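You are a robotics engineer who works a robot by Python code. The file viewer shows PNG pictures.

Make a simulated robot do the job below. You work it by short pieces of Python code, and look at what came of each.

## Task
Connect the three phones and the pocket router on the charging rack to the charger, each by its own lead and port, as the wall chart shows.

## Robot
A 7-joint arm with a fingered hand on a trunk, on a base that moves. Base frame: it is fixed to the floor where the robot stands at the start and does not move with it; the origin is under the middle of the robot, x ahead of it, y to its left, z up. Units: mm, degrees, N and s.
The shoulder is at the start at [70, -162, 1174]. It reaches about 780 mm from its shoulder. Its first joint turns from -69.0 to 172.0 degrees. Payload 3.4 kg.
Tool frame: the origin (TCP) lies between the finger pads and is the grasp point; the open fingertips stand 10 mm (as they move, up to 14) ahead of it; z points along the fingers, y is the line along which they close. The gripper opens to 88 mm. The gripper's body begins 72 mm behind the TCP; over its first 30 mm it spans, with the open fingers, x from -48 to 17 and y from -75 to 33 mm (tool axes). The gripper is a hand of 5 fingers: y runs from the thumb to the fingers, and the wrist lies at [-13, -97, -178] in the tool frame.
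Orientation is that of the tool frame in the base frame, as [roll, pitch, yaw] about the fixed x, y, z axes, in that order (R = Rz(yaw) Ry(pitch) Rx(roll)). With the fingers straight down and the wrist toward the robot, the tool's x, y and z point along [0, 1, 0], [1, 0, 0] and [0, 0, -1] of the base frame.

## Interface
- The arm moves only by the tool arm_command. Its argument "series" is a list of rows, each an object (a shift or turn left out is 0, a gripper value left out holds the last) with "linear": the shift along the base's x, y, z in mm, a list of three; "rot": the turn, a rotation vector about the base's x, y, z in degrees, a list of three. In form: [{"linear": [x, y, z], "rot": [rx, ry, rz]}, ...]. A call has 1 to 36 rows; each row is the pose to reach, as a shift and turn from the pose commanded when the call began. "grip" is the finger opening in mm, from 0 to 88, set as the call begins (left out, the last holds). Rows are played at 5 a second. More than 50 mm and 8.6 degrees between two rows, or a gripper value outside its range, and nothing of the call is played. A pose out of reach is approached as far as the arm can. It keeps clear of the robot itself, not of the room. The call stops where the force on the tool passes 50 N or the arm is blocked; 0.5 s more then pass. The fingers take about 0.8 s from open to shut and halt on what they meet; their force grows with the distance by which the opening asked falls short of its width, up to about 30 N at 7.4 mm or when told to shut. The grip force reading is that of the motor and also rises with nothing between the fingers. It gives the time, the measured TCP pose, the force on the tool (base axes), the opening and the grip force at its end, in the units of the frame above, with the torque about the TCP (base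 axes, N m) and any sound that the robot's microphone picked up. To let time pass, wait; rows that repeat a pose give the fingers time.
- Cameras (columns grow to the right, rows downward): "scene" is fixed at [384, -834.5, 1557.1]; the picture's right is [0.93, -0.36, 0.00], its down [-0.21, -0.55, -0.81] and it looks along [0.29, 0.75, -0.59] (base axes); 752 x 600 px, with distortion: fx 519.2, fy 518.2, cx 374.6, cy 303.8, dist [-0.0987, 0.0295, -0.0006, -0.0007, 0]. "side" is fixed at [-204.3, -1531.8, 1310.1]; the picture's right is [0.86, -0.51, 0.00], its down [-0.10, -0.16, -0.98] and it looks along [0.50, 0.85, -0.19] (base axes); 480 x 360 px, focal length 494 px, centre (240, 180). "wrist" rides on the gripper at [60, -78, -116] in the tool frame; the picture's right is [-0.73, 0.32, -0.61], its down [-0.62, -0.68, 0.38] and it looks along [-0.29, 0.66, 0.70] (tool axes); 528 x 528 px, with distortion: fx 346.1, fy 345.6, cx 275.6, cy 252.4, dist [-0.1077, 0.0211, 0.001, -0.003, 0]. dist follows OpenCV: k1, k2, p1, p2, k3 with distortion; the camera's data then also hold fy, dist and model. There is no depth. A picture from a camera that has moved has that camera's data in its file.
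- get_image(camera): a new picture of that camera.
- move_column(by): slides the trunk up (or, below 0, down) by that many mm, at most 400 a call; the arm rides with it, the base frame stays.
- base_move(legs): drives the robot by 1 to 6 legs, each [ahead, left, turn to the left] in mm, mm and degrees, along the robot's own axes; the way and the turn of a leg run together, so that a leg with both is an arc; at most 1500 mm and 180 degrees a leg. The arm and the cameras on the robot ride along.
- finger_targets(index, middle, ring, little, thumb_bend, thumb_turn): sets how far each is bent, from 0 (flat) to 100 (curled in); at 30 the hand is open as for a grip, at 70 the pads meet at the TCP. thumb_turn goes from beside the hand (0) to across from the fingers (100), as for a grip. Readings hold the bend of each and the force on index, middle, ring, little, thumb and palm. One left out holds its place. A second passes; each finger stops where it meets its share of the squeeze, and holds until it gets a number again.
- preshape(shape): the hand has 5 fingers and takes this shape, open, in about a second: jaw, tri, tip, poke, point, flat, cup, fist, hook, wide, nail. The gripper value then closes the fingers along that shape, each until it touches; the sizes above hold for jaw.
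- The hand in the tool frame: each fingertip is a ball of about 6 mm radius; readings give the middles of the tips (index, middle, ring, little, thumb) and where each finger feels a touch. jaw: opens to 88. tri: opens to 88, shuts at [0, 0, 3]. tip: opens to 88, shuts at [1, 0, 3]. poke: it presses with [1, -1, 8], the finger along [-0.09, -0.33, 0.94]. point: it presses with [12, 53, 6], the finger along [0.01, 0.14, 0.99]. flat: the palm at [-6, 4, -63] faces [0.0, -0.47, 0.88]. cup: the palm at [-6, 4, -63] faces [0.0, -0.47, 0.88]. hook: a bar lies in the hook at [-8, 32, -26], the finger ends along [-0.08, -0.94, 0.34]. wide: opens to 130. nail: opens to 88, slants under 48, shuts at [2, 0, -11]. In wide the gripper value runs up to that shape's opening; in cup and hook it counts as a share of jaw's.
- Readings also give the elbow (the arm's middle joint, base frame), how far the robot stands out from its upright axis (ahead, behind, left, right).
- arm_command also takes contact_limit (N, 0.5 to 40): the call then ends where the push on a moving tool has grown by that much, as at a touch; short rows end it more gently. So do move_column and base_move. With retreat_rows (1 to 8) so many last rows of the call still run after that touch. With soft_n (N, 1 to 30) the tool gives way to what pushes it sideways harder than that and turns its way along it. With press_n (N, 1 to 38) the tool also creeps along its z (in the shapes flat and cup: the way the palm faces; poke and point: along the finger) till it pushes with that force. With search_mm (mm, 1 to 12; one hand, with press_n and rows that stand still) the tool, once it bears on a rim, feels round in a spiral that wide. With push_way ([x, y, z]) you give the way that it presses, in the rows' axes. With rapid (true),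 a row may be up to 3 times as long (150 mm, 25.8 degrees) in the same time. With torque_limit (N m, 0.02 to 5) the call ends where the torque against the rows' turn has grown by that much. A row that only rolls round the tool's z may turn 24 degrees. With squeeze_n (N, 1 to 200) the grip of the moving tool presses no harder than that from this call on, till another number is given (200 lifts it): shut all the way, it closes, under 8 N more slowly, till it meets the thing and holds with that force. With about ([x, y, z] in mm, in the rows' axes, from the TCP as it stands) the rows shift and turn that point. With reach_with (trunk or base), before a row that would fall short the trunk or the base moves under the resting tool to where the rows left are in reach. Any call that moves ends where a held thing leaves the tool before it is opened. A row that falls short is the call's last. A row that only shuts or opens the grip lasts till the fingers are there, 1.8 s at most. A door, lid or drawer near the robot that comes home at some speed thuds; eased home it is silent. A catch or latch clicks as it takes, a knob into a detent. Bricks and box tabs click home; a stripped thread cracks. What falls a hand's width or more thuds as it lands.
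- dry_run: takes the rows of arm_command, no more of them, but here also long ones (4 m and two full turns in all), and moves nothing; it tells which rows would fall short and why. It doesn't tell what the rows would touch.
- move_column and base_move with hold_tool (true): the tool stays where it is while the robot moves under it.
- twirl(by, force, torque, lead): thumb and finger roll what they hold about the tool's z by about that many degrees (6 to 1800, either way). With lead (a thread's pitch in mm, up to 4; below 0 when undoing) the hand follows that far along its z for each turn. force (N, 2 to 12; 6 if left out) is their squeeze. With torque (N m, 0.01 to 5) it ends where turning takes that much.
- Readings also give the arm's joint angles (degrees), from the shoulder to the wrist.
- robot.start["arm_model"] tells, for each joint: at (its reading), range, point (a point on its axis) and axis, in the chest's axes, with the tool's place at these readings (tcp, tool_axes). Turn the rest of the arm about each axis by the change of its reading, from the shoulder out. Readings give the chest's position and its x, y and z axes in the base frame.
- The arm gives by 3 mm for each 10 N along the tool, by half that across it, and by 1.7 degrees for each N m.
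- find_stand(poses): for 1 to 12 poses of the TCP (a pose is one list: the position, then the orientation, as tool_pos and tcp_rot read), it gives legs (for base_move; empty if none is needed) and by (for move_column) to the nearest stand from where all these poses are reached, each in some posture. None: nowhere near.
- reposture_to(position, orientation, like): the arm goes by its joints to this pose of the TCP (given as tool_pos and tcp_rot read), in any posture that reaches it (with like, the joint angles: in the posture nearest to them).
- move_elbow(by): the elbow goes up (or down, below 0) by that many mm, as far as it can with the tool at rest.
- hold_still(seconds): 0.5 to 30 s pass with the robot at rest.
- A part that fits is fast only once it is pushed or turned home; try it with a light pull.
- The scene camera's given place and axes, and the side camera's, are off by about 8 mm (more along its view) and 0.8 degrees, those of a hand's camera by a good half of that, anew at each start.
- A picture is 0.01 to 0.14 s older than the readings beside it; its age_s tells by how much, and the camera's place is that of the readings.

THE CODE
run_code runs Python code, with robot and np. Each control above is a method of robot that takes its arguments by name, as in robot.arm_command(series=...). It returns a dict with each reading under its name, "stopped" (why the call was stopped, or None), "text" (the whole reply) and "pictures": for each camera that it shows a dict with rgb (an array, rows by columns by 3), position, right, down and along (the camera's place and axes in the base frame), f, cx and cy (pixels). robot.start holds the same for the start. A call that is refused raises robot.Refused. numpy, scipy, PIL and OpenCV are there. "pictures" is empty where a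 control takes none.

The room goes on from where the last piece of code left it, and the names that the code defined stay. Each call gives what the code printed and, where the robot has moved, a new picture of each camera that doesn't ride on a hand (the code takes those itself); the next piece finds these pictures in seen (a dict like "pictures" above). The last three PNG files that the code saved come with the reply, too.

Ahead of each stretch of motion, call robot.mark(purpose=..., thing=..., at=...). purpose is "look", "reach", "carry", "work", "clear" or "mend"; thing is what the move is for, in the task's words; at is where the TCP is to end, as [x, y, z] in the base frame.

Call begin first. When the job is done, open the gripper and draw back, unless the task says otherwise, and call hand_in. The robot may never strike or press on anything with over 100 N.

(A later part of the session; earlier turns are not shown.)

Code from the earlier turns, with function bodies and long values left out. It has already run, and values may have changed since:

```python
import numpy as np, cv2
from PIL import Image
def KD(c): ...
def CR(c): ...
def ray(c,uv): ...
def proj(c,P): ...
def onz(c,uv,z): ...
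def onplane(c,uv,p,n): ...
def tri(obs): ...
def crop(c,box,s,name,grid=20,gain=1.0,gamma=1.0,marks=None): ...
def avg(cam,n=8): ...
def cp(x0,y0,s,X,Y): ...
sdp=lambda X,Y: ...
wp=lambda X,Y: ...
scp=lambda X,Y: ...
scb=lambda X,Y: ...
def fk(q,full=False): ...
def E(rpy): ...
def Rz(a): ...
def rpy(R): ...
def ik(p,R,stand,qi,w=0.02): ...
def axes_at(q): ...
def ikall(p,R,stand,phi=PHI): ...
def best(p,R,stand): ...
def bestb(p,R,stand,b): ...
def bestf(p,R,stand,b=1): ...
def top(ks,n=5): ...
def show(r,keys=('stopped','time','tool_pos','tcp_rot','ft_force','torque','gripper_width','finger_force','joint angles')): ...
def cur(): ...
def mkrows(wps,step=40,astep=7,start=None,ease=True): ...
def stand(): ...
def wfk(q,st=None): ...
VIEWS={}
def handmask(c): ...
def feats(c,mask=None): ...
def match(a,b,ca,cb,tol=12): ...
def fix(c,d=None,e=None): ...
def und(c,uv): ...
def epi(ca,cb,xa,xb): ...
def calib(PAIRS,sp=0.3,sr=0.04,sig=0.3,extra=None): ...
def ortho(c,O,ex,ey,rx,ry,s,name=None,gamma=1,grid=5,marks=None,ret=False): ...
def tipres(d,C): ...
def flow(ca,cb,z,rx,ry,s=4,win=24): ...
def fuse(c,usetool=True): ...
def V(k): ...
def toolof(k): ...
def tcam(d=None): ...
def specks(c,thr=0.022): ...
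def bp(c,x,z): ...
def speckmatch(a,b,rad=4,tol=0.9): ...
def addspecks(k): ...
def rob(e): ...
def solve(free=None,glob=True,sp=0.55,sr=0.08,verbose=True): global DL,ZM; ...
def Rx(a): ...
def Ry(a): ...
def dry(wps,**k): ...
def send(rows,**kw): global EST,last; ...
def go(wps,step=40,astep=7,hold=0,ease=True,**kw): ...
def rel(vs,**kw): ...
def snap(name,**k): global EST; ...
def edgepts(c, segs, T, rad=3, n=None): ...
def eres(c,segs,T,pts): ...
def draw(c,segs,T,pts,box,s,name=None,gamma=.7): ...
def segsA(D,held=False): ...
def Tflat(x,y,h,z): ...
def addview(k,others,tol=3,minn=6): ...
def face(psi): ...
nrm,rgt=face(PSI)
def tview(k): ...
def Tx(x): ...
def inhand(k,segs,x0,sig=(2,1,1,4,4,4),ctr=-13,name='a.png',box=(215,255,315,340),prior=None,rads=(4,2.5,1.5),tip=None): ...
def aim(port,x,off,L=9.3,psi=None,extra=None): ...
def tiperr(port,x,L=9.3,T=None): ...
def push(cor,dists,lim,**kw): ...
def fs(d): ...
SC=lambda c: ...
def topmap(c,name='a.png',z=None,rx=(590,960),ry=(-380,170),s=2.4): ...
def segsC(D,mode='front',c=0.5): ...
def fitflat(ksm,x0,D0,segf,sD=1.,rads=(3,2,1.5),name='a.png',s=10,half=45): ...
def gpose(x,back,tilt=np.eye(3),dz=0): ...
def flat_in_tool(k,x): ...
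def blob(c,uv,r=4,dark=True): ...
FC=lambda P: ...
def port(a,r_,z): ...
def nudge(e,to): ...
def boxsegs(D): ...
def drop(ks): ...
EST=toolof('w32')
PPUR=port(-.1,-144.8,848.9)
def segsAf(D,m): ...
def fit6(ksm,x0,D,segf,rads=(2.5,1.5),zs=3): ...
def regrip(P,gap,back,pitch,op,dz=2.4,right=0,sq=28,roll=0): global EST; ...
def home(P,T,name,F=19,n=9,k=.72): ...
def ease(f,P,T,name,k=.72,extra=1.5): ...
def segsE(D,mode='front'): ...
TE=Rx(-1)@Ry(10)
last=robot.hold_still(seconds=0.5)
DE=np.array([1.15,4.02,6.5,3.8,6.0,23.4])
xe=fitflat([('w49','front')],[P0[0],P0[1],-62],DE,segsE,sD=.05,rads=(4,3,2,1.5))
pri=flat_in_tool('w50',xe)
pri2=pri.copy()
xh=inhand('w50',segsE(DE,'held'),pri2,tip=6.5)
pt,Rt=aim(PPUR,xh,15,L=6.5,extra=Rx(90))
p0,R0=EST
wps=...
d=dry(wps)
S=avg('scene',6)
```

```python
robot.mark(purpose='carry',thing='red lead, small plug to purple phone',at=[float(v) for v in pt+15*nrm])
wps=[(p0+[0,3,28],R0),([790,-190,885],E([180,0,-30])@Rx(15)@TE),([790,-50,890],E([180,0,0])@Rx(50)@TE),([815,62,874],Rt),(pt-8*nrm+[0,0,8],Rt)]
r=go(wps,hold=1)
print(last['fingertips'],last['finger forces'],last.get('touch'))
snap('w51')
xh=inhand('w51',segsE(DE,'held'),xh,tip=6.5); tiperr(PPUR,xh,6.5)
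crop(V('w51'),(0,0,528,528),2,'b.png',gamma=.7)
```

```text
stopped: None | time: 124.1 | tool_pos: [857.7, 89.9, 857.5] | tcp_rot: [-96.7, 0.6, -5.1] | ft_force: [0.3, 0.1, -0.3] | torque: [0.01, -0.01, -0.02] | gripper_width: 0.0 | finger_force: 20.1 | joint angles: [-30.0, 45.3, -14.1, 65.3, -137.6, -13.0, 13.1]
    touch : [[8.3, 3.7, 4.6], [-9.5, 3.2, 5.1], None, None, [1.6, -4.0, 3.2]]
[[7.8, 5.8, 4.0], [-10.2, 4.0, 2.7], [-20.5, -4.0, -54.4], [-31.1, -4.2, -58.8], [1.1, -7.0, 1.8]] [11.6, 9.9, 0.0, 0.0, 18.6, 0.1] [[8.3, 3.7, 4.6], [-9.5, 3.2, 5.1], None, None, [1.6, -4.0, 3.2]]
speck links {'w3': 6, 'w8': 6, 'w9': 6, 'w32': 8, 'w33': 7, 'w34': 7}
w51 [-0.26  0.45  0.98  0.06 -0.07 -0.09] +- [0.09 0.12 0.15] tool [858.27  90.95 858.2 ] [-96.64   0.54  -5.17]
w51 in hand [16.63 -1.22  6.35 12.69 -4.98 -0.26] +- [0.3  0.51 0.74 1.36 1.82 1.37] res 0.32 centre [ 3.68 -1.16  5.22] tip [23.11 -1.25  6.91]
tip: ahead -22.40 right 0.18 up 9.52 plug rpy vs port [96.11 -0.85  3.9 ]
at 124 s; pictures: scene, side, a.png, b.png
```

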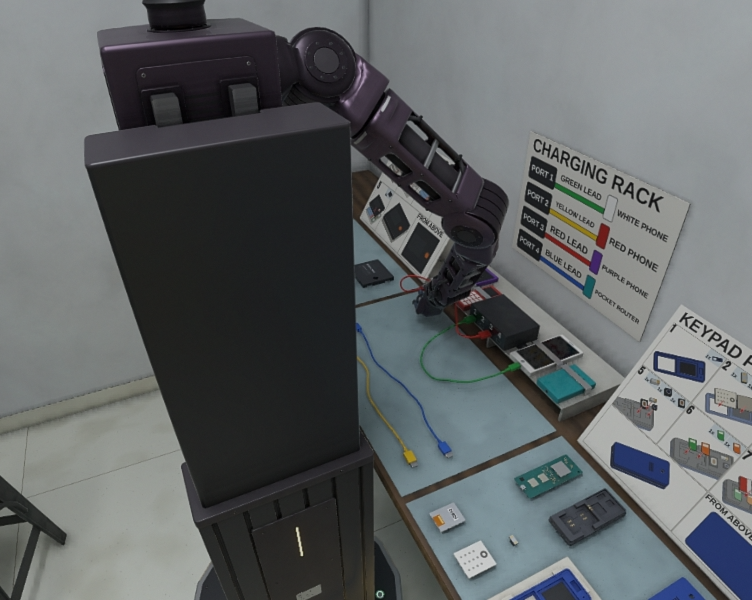

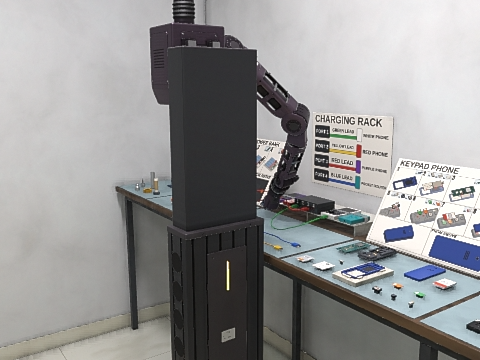

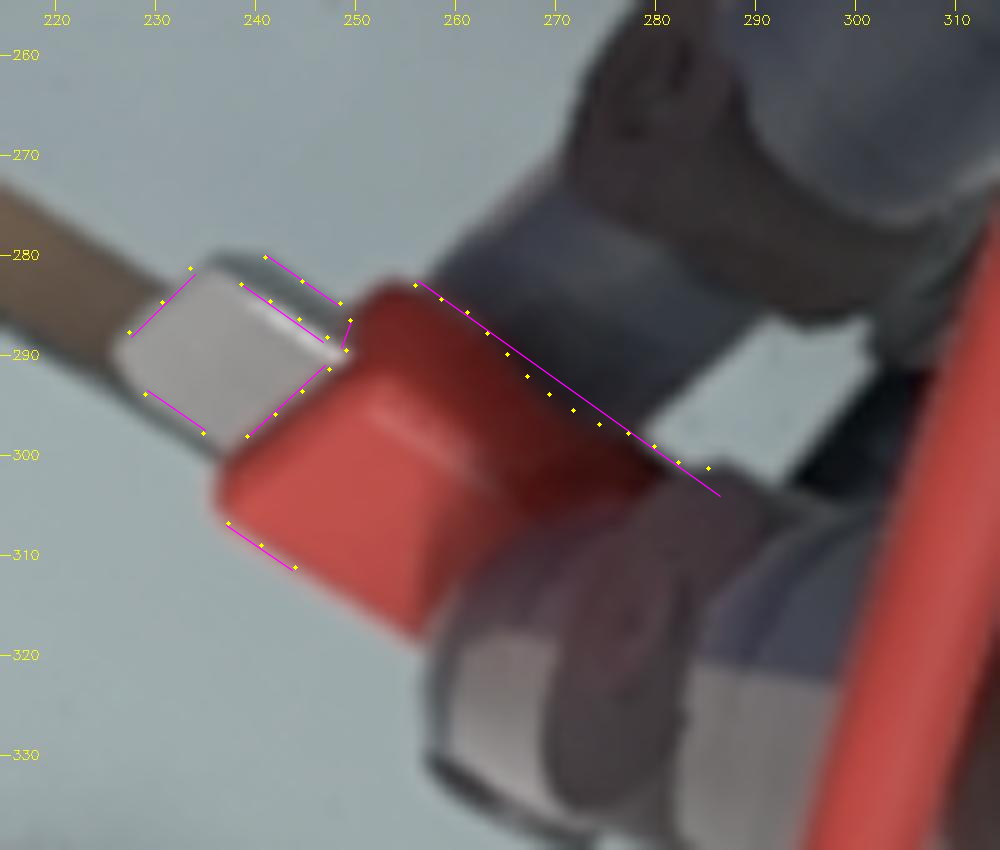

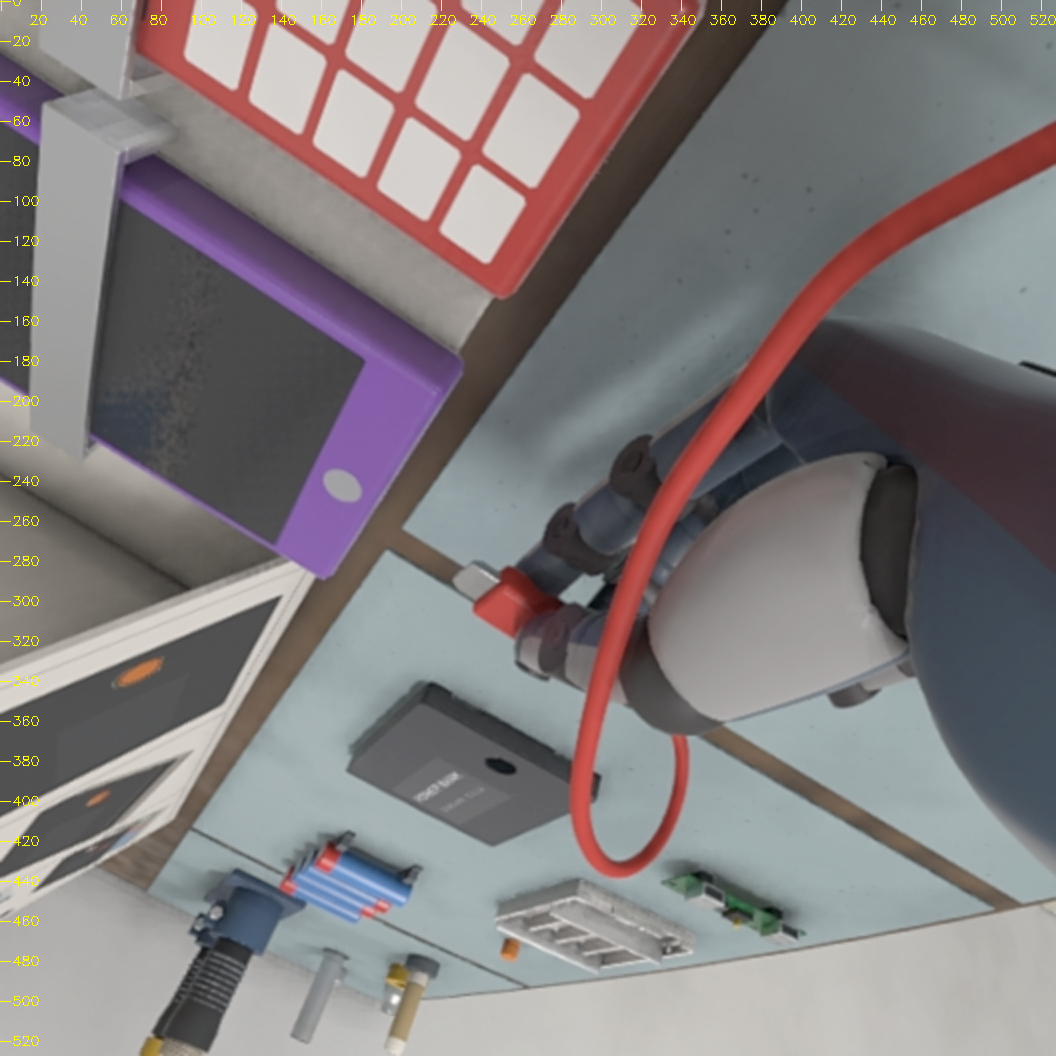

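```python
drop(['w51']); snap('w51',n=10)
xh2=inhand('w51',segsE(DE,'held'),xh,tip=6.5,name=None)
def circ(c,p,r):
    d=np.array(p)-c['position']; d/=np.linalg.norm(d); a=np.cross(d,[1,0,0]); a/=np.linalg.norm(a); b=np.cross(d,a)
    return np.array([proj(c,np.array(p)+r*(np.cos(t)*a+np.sin(t)*b)) for t in np.linspace(0,2*np.pi,24)])
ims=[]
for k in ('w49','w51'):
    c=tview(k); tips=VIEWS[k]['tips']; print(k,tips)
    m=np.vstack([circ(c,tips[i],6) for i in (0,1,4)])
    crop(c,(220,245,320,360),8,'_t.jpg',10,gamma=.55,marks=m); ims.append(np.array(Image.open('_t.jpg')))
Image.fromarray(np.hstack(ims)).save('a.png')
crop(V('w51'),(215,255,315,340),10,'b.png',10,gamma=.5)
```

```text
speck links {'w3': 6, 'w32': 6, 'w33': 6, 'w34': 6}
w51 [-0.06  0.6   0.66  0.1  -0.02 -0.03] +- [0.17 0.17 0.24] tool [858.28  91.11 857.99] [-96.6    0.59  -5.11]
w51 in hand [16.63 -1.21  6.45 13.64 -3.69 -1.12] +- [0.3  0.52 0.75 1.38 1.78 1.34] res 0.33 centre [ 3.66 -0.95  5.62] tip [23.11 -1.33  6.87]
w49 [[8.6, 16.2, 3.4], [-6.6, 15.8, 2.9], [-21.0, -7.0, -49.1], [-30.9, -7.3, -54.7], [-0.4, -16.3, 1.8]]
w51 [[7.8, 5.8, 4.0], [-10.2, 4.0, 2.7], [-20.5, -4.0, -54.4], [-31.1, -4.2, -58.8], [1.1, -7.0, 1.8]]
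at 124 s; pictures: a.png, b.png
```

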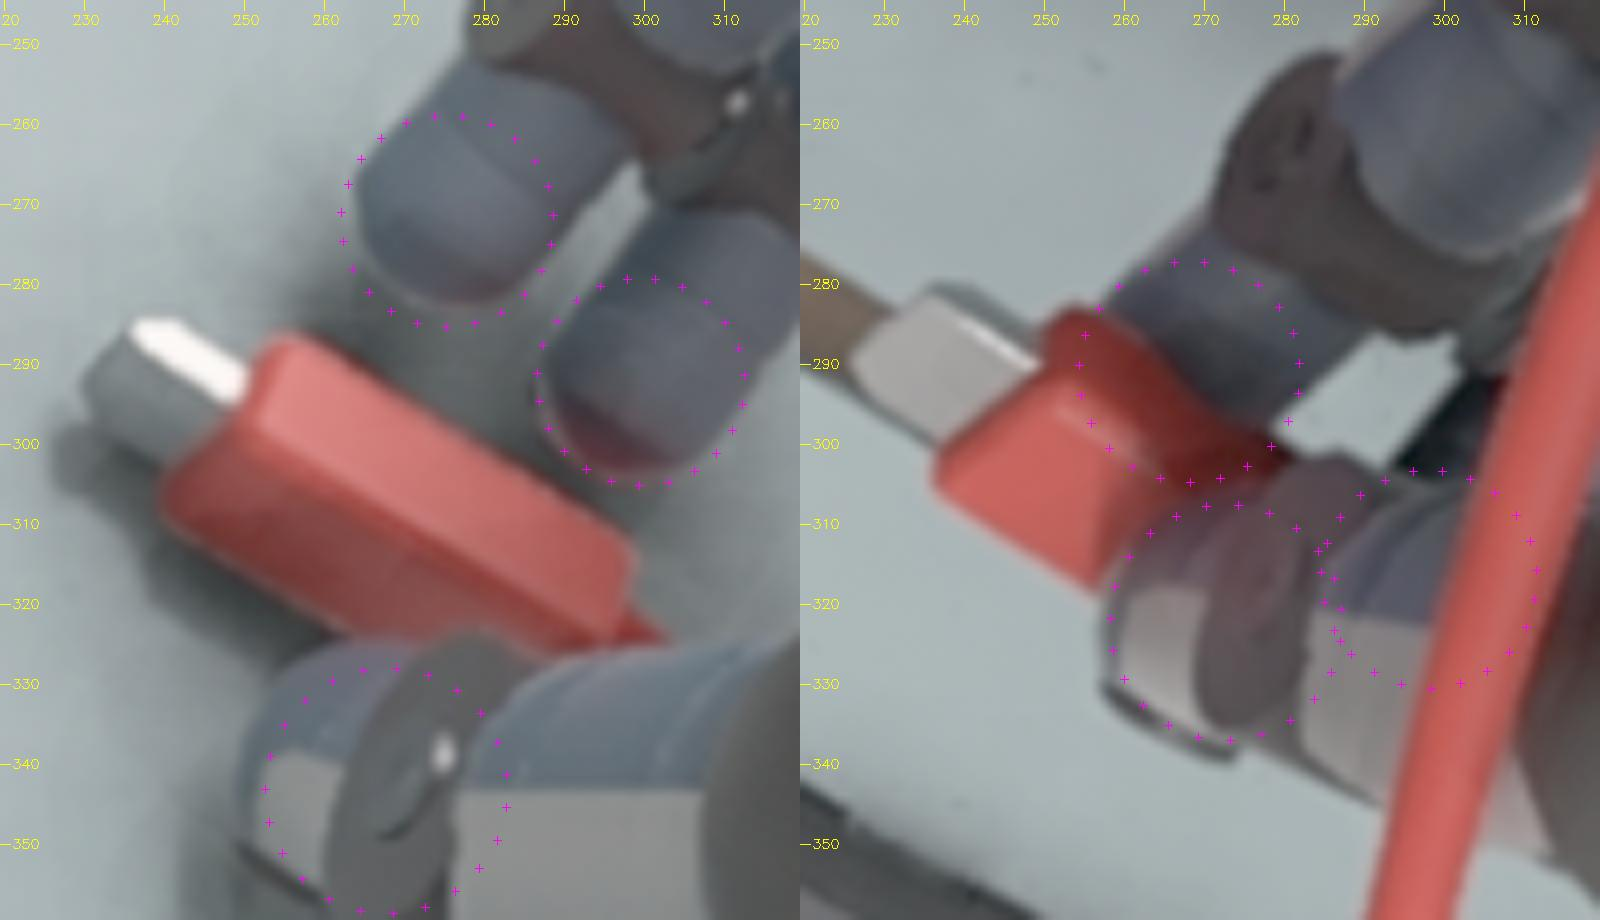

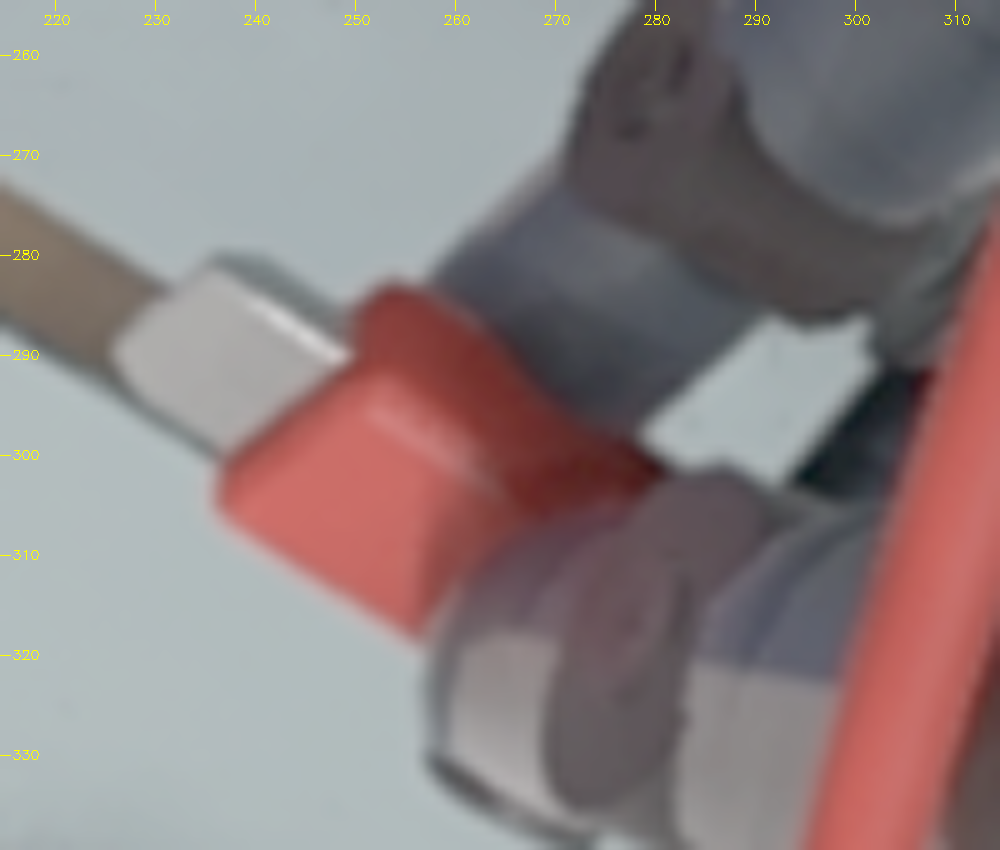

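```python
def segsR(D):
    w,t,L,W,T,LB=D; r=.35; c=.5
    sh=[((.8,w,-t),(L-2,w,-t)),((L,-w+c,-t+1.5),(L,-w+c,t-1.5)),((0,-w,-t+1),(0,-w,t-1)),((1.5,-w,t),(L-2,-w,t))]
    return sh+[((-1.5,-W+r,T-r),(-9,-W+r,T-r)),((-1.2,W-r,-T+r),(-3.2,W-r,-T+r)),((-14,W-r,-T+r),(-15.5,W-r,-T+r)),((-r,-W+r,T-1.3),(-r,-W+r,T-2.2)),((-r,1.6,-T+r),(-r,2.6,-T+r))]
for y0 in (-1.8,-1,-.2):
    pr=xh.copy(); pr[:3]+= (y0+1.2)/.51*np.array([-.27,.51,.82]); 
    x=inhand('w51',segsR(DE),pr,sig=(2,.2,2,8,8,4),tip=6.5,rads=(2,1.5,1.2),name='a.png' if y0==-1 else None)
x=inhand('w51',segsR(DE),xh,sig=(4,4,4,8,8,4),tip=6.5,rads=(2,1.5,1.2),name=None)
print('w50'); x=inhand('w50',segsR(DE),pri2,sig=(4,4,4,8,8,4),tip=6.5,rads=(3,2,1.5,1.2),name='b.png')
print('w49',flat_in_tool('w49',xe)); x=inhand('w49',segsR(DE),flat_in_tool('w49',xe),sig=(4,4,4,8,8,4),tip=6.5,rads=(2,1.5,1.2),name=None)
```

```text
w51 in hand [17.12 -1.75  5.65  8.85 -6.86 -0.05] +- [0.21 0.34 0.47 1.27 1.61 1.28] res 0.22 centre [ 4.21 -1.74  4.1 ] tip [23.57 -1.76  6.42]
w51 in hand [16.72 -0.98  6.82 10.24 -6.86 -0.11] +- [0.21 0.34 0.47 1.34 1.65 1.31] res 0.21 centre [ 3.82 -0.95  5.27] tip [23.18 -0.99  7.59]
w51 in hand [16.36 -0.24  7.91 11.82 -6.45 -0.35] +- [0.22 0.35 0.5  1.42 1.79 1.38] res 0.25 centre [ 3.44 -0.16  6.45] tip [22.82 -0.28  8.64]
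w51 in hand [16.59 -0.68  7.24 10.97 -6.71 -0.23] +- [0.46 0.9  1.31 2.36 1.85 1.44] res 0.23 centre [ 3.68 -0.63  5.72] tip [23.04 -0.71  8.  ]
w50
w50 in hand [ 16.26  -3.64   2.95   4.08 -10.46   0.52] +- [0.49 0.9  1.33 1.75 1.34 1.09] res 0.08 centre [ 3.48 -3.76  0.59] tip [22.65 -3.58  4.13]
w49 [14.5  -1.18  7.92  0.83 -9.97 -0.75]
w49 in hand [ 15.    -1.94   6.87   2.2  -13.24   1.14] +- [0.58 1.03 1.54 1.79 1.19 1.04] res 0.1 centre [ 2.35 -2.19  3.89] tip [21.33 -1.81  8.36]
at 124 s; pictures: a.png, b.png
```

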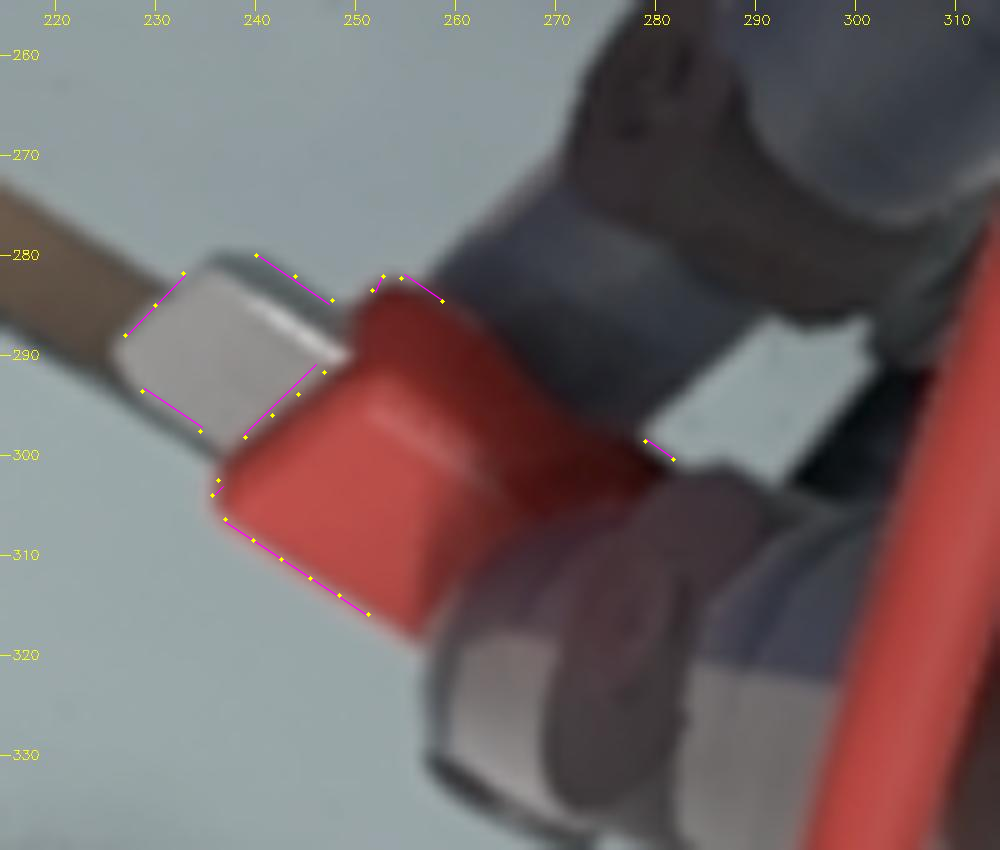

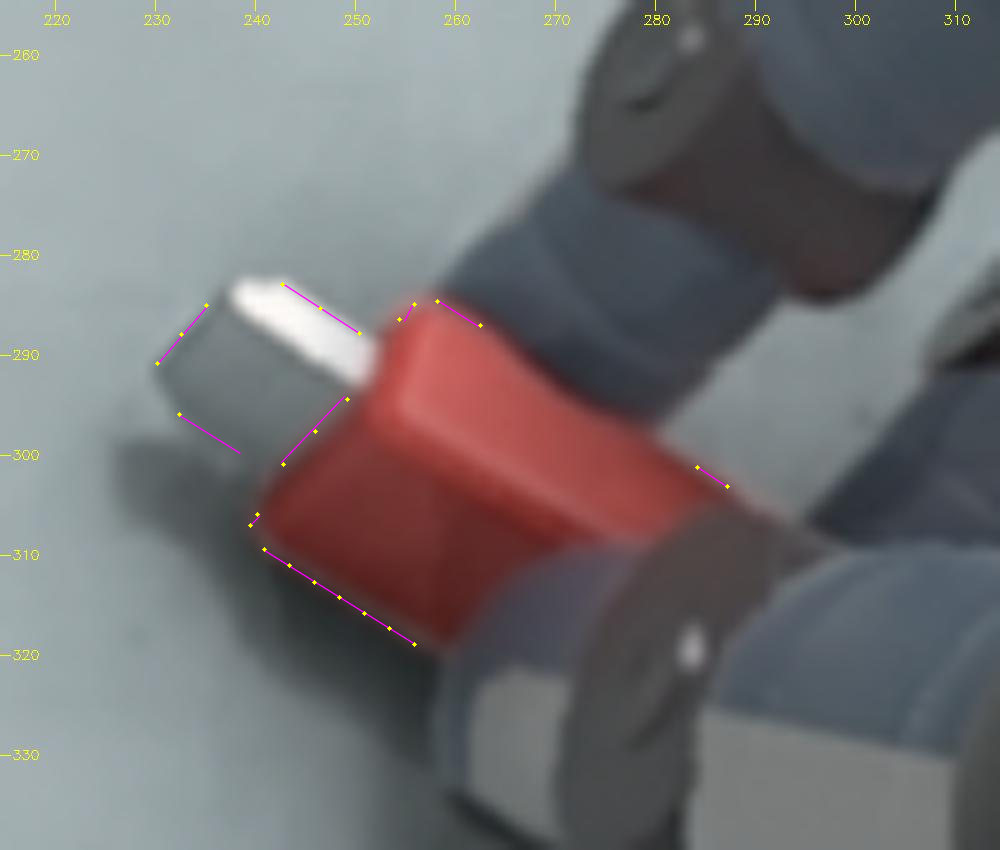

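```python
xh=np.array([16.65,-.85,7.0,10.5,-6.8,-.15])
pt,Rt=aim(PPUR,xh,3,L=6.5,extra=Rx(90)); print(pt,rpy(Rt))
r=go([(pt-7*nrm+[0,0,1],Rt),(pt,Rt)],step=9,astep=4,hold=1)
print(last['fingertips'],last['finger forces'],last.get('touch'))
import time; time.sleep(.3)
snap('w52',n=8)
x=inhand('w52',segsR(DE),xh,sig=(2,.3,2,6,6,3),tip=6.5,rads=(2,1.5,1.2)); e=tiperr(PPUR,x,6.5)
crop(V('w52'),(100,150,400,450),3,'b.png',gamma=.7,marks=[proj(V('w52'),PPUR+a*rgt) for a in (-4.2,4.2)])
```

```text
[877.77  90.71 849.01] [-100.43   -1.09   -3.01]
stopped: None | time: 125.4 | tool_pos: [877.6, 89.2, 847.8] | tcp_rot: [-100.6, -1.5, -2.9] | ft_force: [0.3, -0.5, -0.1] | torque: [0.0, -0.02, 0.0] | gripper_width: 0.0 | finger_force: 20.4 | joint angles: [-25.2, 50.0, -23.6, 59.7, -138.3, -14.1, 18.3]
    touch : [[7.6, 4.2, 3.8], [-9.5, 2.5, 4.6], None, None, [1.1, -4.2, 3.4]]
[[7.8, 5.8, 4.0], [-10.2, 4.0, 2.7], [-20.5, -4.0, -54.4], [-31.1, -4.2, -58.8], [1.1, -7.0, 1.8]] [11.7, 9.9, 0.0, 0.0, 18.6, 0.1] [[7.6, 4.2, 3.8], [-9.5, 2.5, 4.6], None, None, [1.1, -4.2, 3.4]]
speck links {'w2': 8}
w52 [-0.02  0.69  0.4  -0.01  0.02 -0.09] +- [0.45 0.38 0.39] tool [878.02  90.71 848.15] [-100.66   -1.49   -2.9 ]
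w52 in hand [16.85 -1.07  6.66 10.31 -5.6  -1.  ] +- [0.25 0.39 0.56 1.44 1.69 1.3 ] res 0.29 centre [ 3.91 -0.84  5.4 ] tip [23.32 -1.18  7.3 ]
tip: ahead -2.61 right 0.39 up -0.33 plug rpy vs port [89.46  1.43  0.91]
at 125 s; pictures: scene, side, a.png, b.png
```

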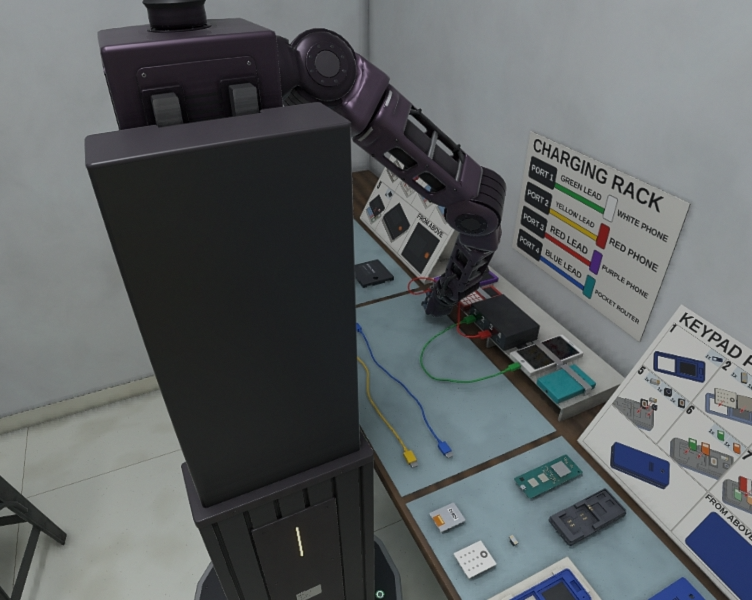

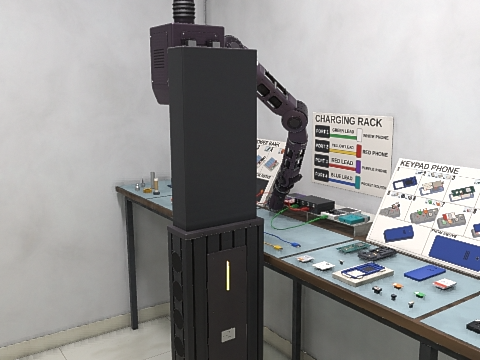

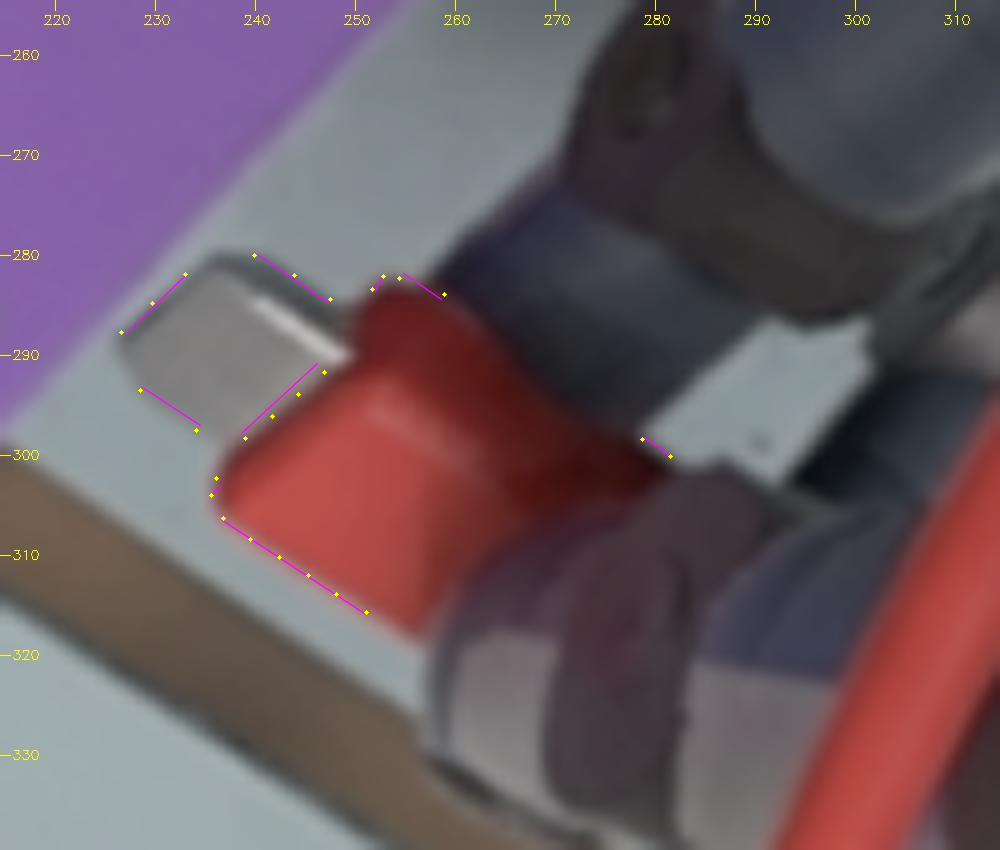

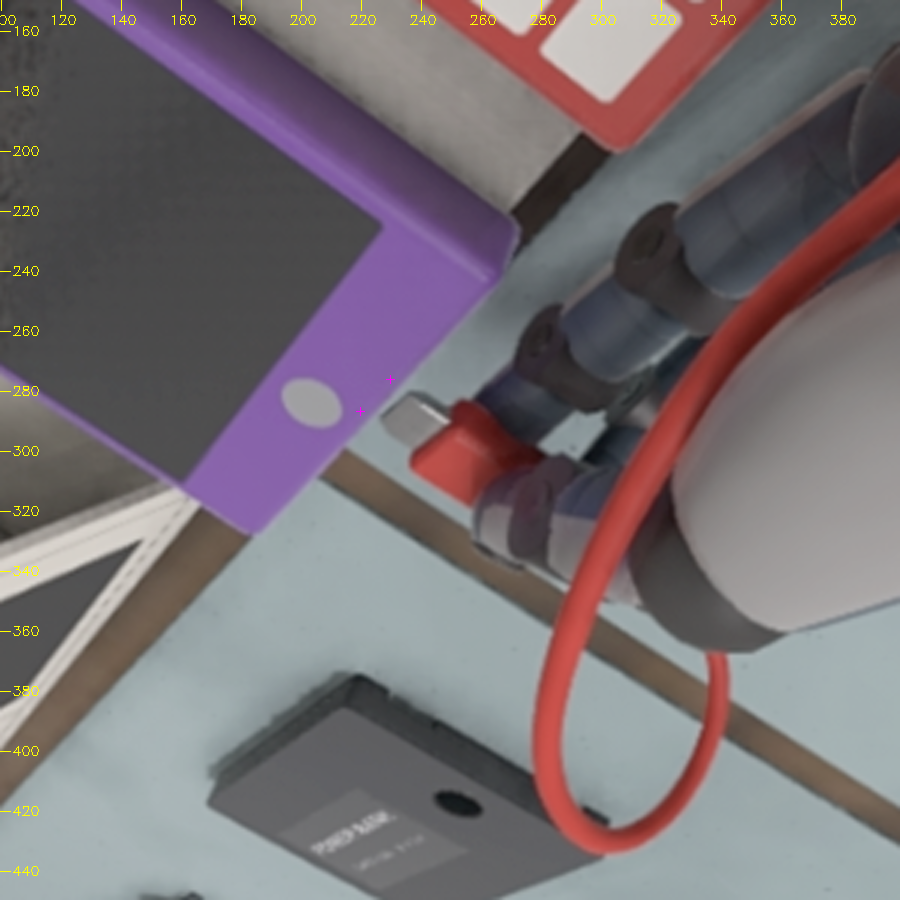

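```python
ks=[]
for k in VIEWS:
    c=V(k); q=CR(c)@(PPUR+12*nrm-c['position']); u=proj(c,PPUR+12*nrm)
    if q[2]>0 and abs(q[0]/q[2])<.9 and abs(q[1]/q[2])<.9 and (10<u).all() and (u<518).all(): ks.append(k); print(k,u,round(q[2]),FC(c['position']))
ims=[]
for k in ks:
    a=ortho(V(k),PPUR+[0,0,4.8],rgt,nrm,(-45,45),(-15,45),4,gamma=.7,grid=10); cv2.putText(a,k,(150,60),0,.8,(0,255,255),2); ims.append(a)
while len(ims)%4: ims.append(ims[0]*0)
Image.fromarray(np.vstack([np.hstack(ims[i:i+4]) for i in range(0,len(ims),4)])).save('a.png')
```

```text
w0 [288.86 131.97] 826 [-731.81 -274.1  1295.32]
w2 [426.86 275.33] 416 [-295.77 -339.26 1125.19]
w3 [291.93 235.43] 276 [-185.78 -218.6  1028.41]
w4 [353.   196.74] 219 [-172.12 -220.69  958.37]
w5 [352.52 197.31] 219 [-172.03 -220.68  958.86]
w6 [396.82 172.63] 195 [-173.2  -219.86  921.44]
w7 [396.26 169.21] 196 [-175.2  -218.53  920.84]
w32 [133.42 119.58] 193 [-150.13 -184.41  997.62]
w33 [387.16 114.32] 241 [-244.4  -187.4   933.41]
w34 [393.64 112.11] 235 [-240.74 -189.96  928.01]
w51 [169.46 225.27] 143 [ -1.48 -34.12 949.33]
w52 [200.45 264.96] 140 [ 19.56 -41.39 948.45]
at 125 s; pictures: a.png
```

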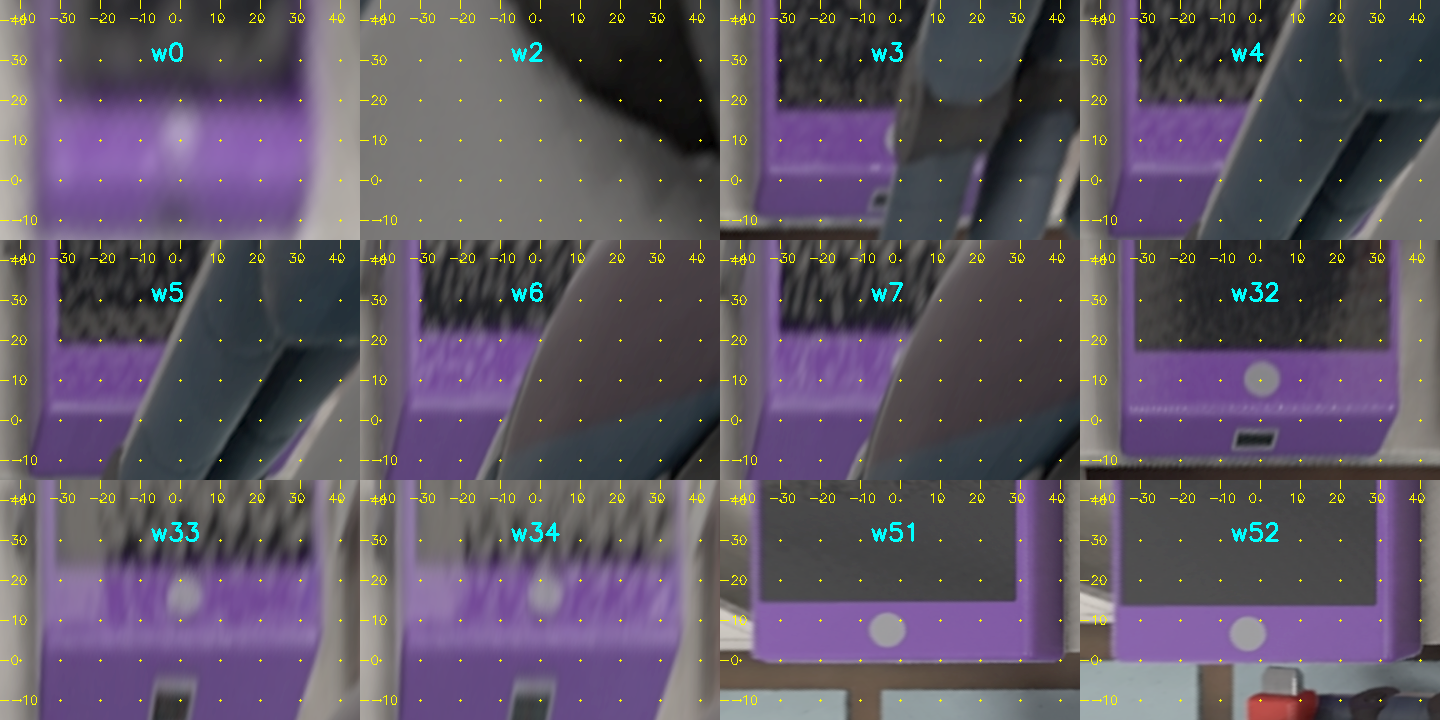

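```python
def feats(k,dz=7.8):
    s=8; a=ortho(V(k),PPUR+[0,0,dz],rgt,nrm,(-45,45),(-15,45),s,ret=True).astype(float)
    xs=np.arange(-45,45,1/s); ys=np.arange(45,-15,-1/s); X,Y=np.meshgrid(xs,ys)
    pur=(a[...,2]-a[...,1])/(a.sum(2)/3+1); pur=cv2.GaussianBlur(pur,(0,0),2)
    g=cv2.GaussianBlur(a[...,1],(0,0),2)
    m=(np.hypot(X,Y-8)<6.3); lo,hi=np.percentile(g[m],[15,85]); w=np.clip((g-lo)/(hi-lo)*3-1,0,1)*m
    b=np.array([(w*X).sum(),(w*Y).sum()])/w.sum()
    B=a[...,2]
    def edge(prof,t,lo,hi):
        gr=abs(np.gradient(cv2.GaussianBlur(prof[None],(0,0),2)[0])); mm=(t>lo)&(t<hi); gr=gr*mm; w=np.clip(gr-.5*gr.max(),0,None); return (w*t).sum()/w.sum()
    rows=(ys>17)&(ys<26); l=edge(B[rows].mean(0),xs,-34,-28); r=edge(B[rows].mean(0),xs,28,34)
    yl=edge(B[:,(xs>-29)&(xs<-15)].mean(1),ys,12,19); yr=edge(B[:,(xs>15)&(xs<29)].mean(1),ys,12,19)
    print(k,'button',b,'screen l,r',round(l,2),round(r,2),'bottom',round(yl,2),round(yr,2))
    return [proj(V(k),PPUR+[0,0,dz]+p[0]*rgt+p[1]*nrm) for p in (b,(l,yl),(r,yr))]
F={k:feats(k) for k in ('w32','w33','w34','w51','w52')}
ims=[]
for k in ('w32','w33','w51','w52'):
    a=ortho(V(k),PPUR+[0,0,7.8],rgt,nrm,(-45,45),(-15,45),8,gamma=.7,grid=5); cv2.putText(a,k,(150,60),0,.8,(0,255,255),2); ims.append(a)
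Image.fromarray(np.vstack([np.hstack(ims[i:i+2]) for i in range(0,len(ims),2)])).save('a.png')
ims=[ortho(V(k),PPUR,rgt,[0,0,1],(-40,40),(-12,12),16,gamma=.7,grid=5) for k in ('w32','w33')]; Image.fromarray(np.vstack(ims)).save('b.png')
```

```text
w32 button [-0.47  7.01] screen l,r -31.72 30.94 bottom 13.76 13.88
w33 button [-0.6   6.46] screen l,r -31.73 30.33 bottom 13.46 13.68
w34 button [-0.66  6.63] screen l,r -31.83 30.26 bottom 13.24 13.23
w51 button [0.29 7.35] screen l,r -31.53 31.55 bottom 14.03 14.18
w52 button [0.22 7.06] screen l,r -31.57 31.45 bottom 13.79 13.82
at 125 s; pictures: a.png, b.png
```

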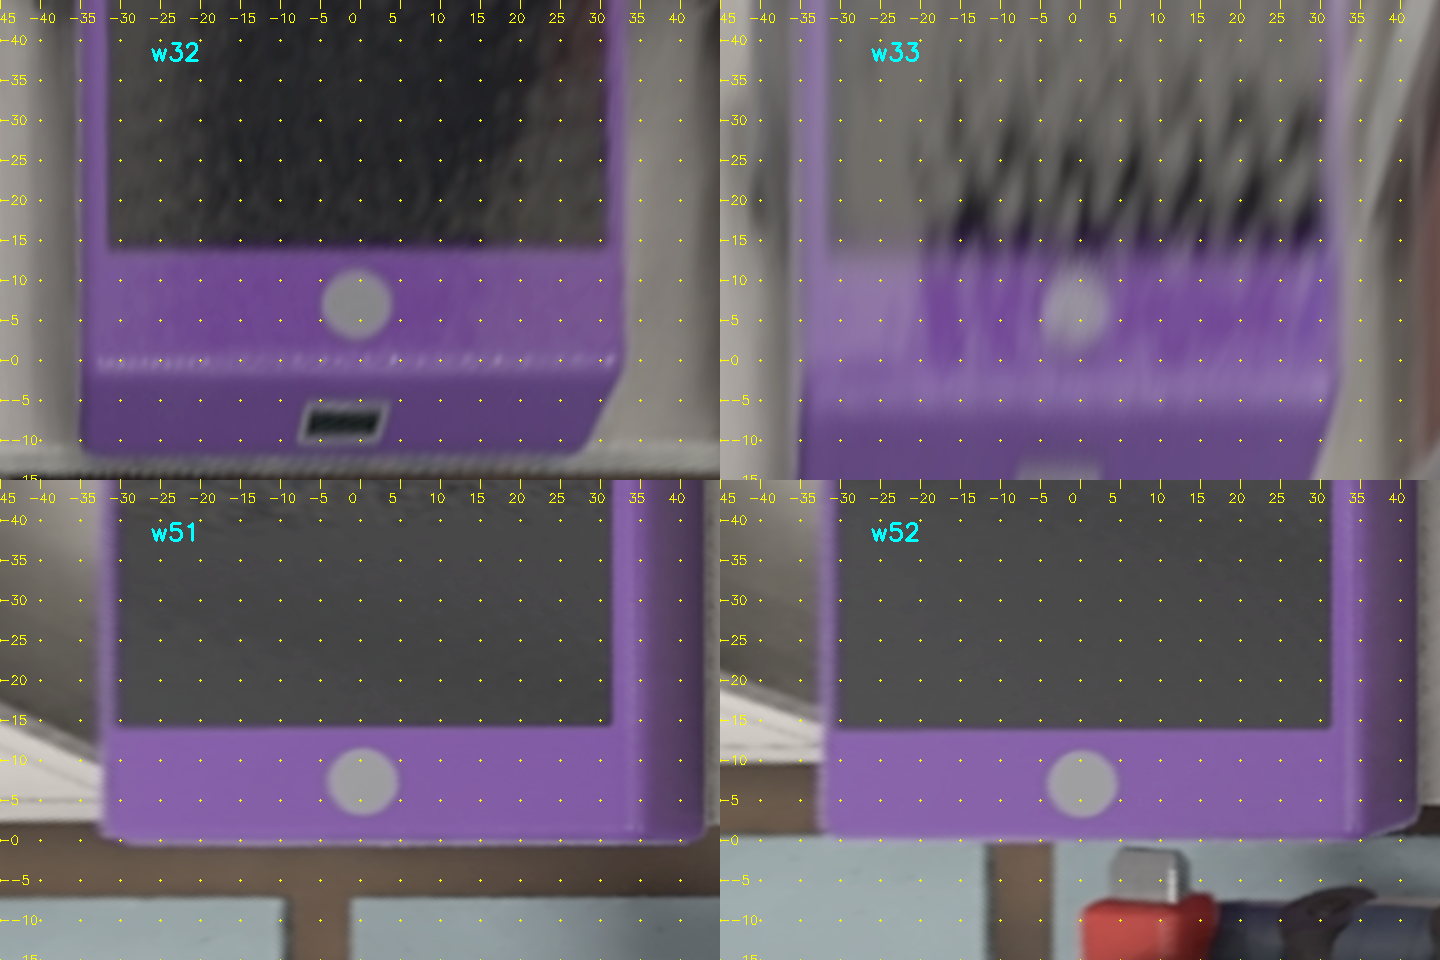

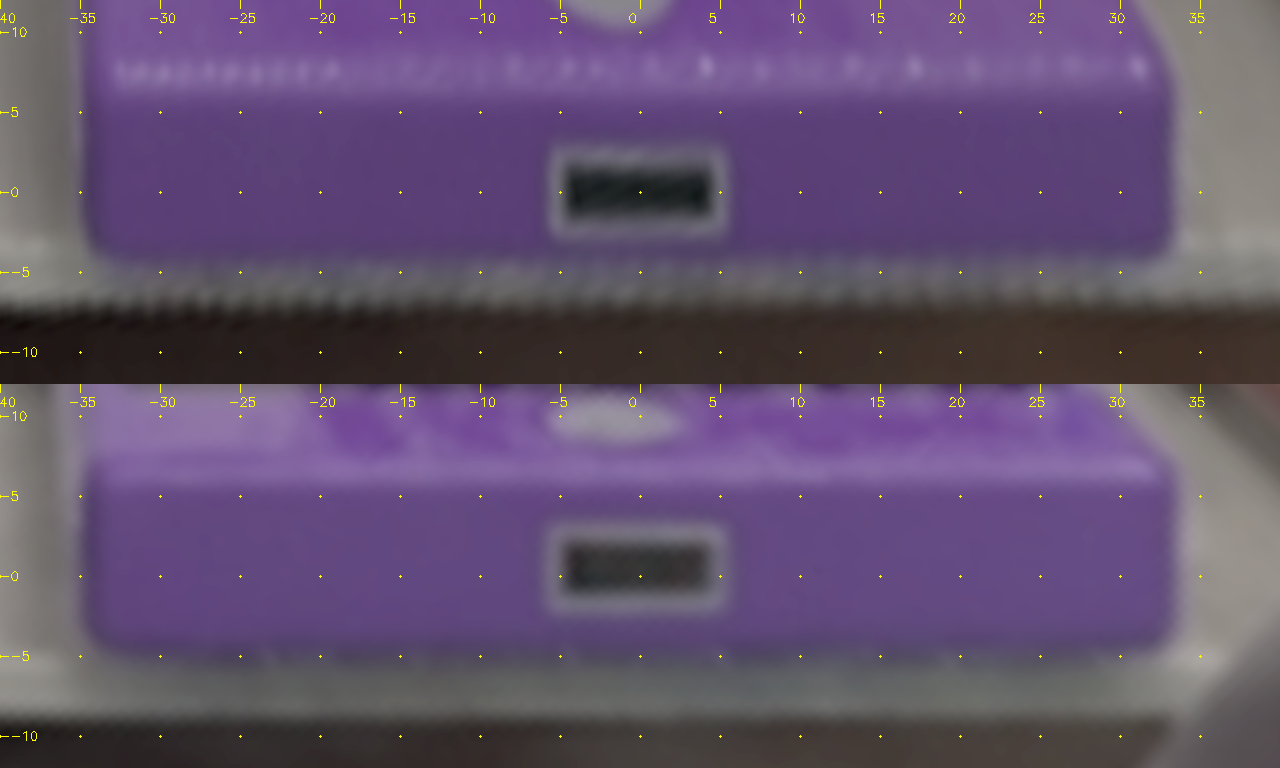

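```python
robot.mark(purpose='work',thing='red lead, small plug into purple phone',at=[float(v) for v in pt+9*nrm])
r=push((0,.35),[1.5,3,4.5,6,7.5,9],9)
print(last['fingertips'],last['finger forces'])
time.sleep(.3); snap('w53',n=8); print(FC(EST[0]),FC(toolof('w52')[0]))
def phoneshow(k,name='a.png'):
    a=ortho(V(k),PPUR+[0,0,3.8],rgt,nrm,(-20,25),(-30,15),18,gamma=.7,grid=5); return a
Image.fromarray(np.hstack([phoneshow('w52'),phoneshow('w53')])).save('b.png')
feats('w53')
crop(V('w53'),(215,255,315,340),10,'a.png',10,gamma=.7)
```

```text
stopped: stopped in row 6: the force on the tool changed by as much as was asked; the commanded pose now lies on the row's line, as far along as the tool got | time: 127.4 | tool_pos: [881.7, 89.3, 845.5] | tcp_rot: [-100.7, -1.2, -2.5] | ft_force: [-2.7, 0.7, 0.3] | torque: [0.02, 0.0, 0.02] | gripper_width: 0.0 | finger_force: 20.0 | joint angles: [-23.9, 50.9, -26.4, 58.1, -138.3, -15.7, 20.2]
    touch : [[7.9, 2.7, 3.7], [-10.6, 4.1, 6.5], None, None, [-0.4, -3.1, 3.6]]
    stopped in row 6 : the force on the tool changed by as much as was asked; the commanded pose now lies on the row's line, as far along as the tool got
[[7.8, 5.8, 4.0], [-10.6, 5.4, 3.7], [-20.5, -4.0, -54.4], [-31.1, -4.2, -58.8], [0.4, -7.0, 2.1]] [11.6, 12.6, 0.0, 0.0, 18.7, 0.0]
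speck links {'w2': 7, 'w33': 7, 'w34': 6, 'w52': 16}
w53 [-0.87  0.69  0.98 -0.01 -0.08 -0.09] +- [0.11 0.13 0.18] tool [881.06  90.54 847.57] [-100.71   -1.3    -2.58]
[ -23.69 -139.38  847.57] [ -26.72 -139.75  848.15]
w53 button [0.06 7.  ] screen l,r -31.76 31.31 bottom 13.75 13.79
at 127 s; pictures: scene, side, b.png, a.png
```

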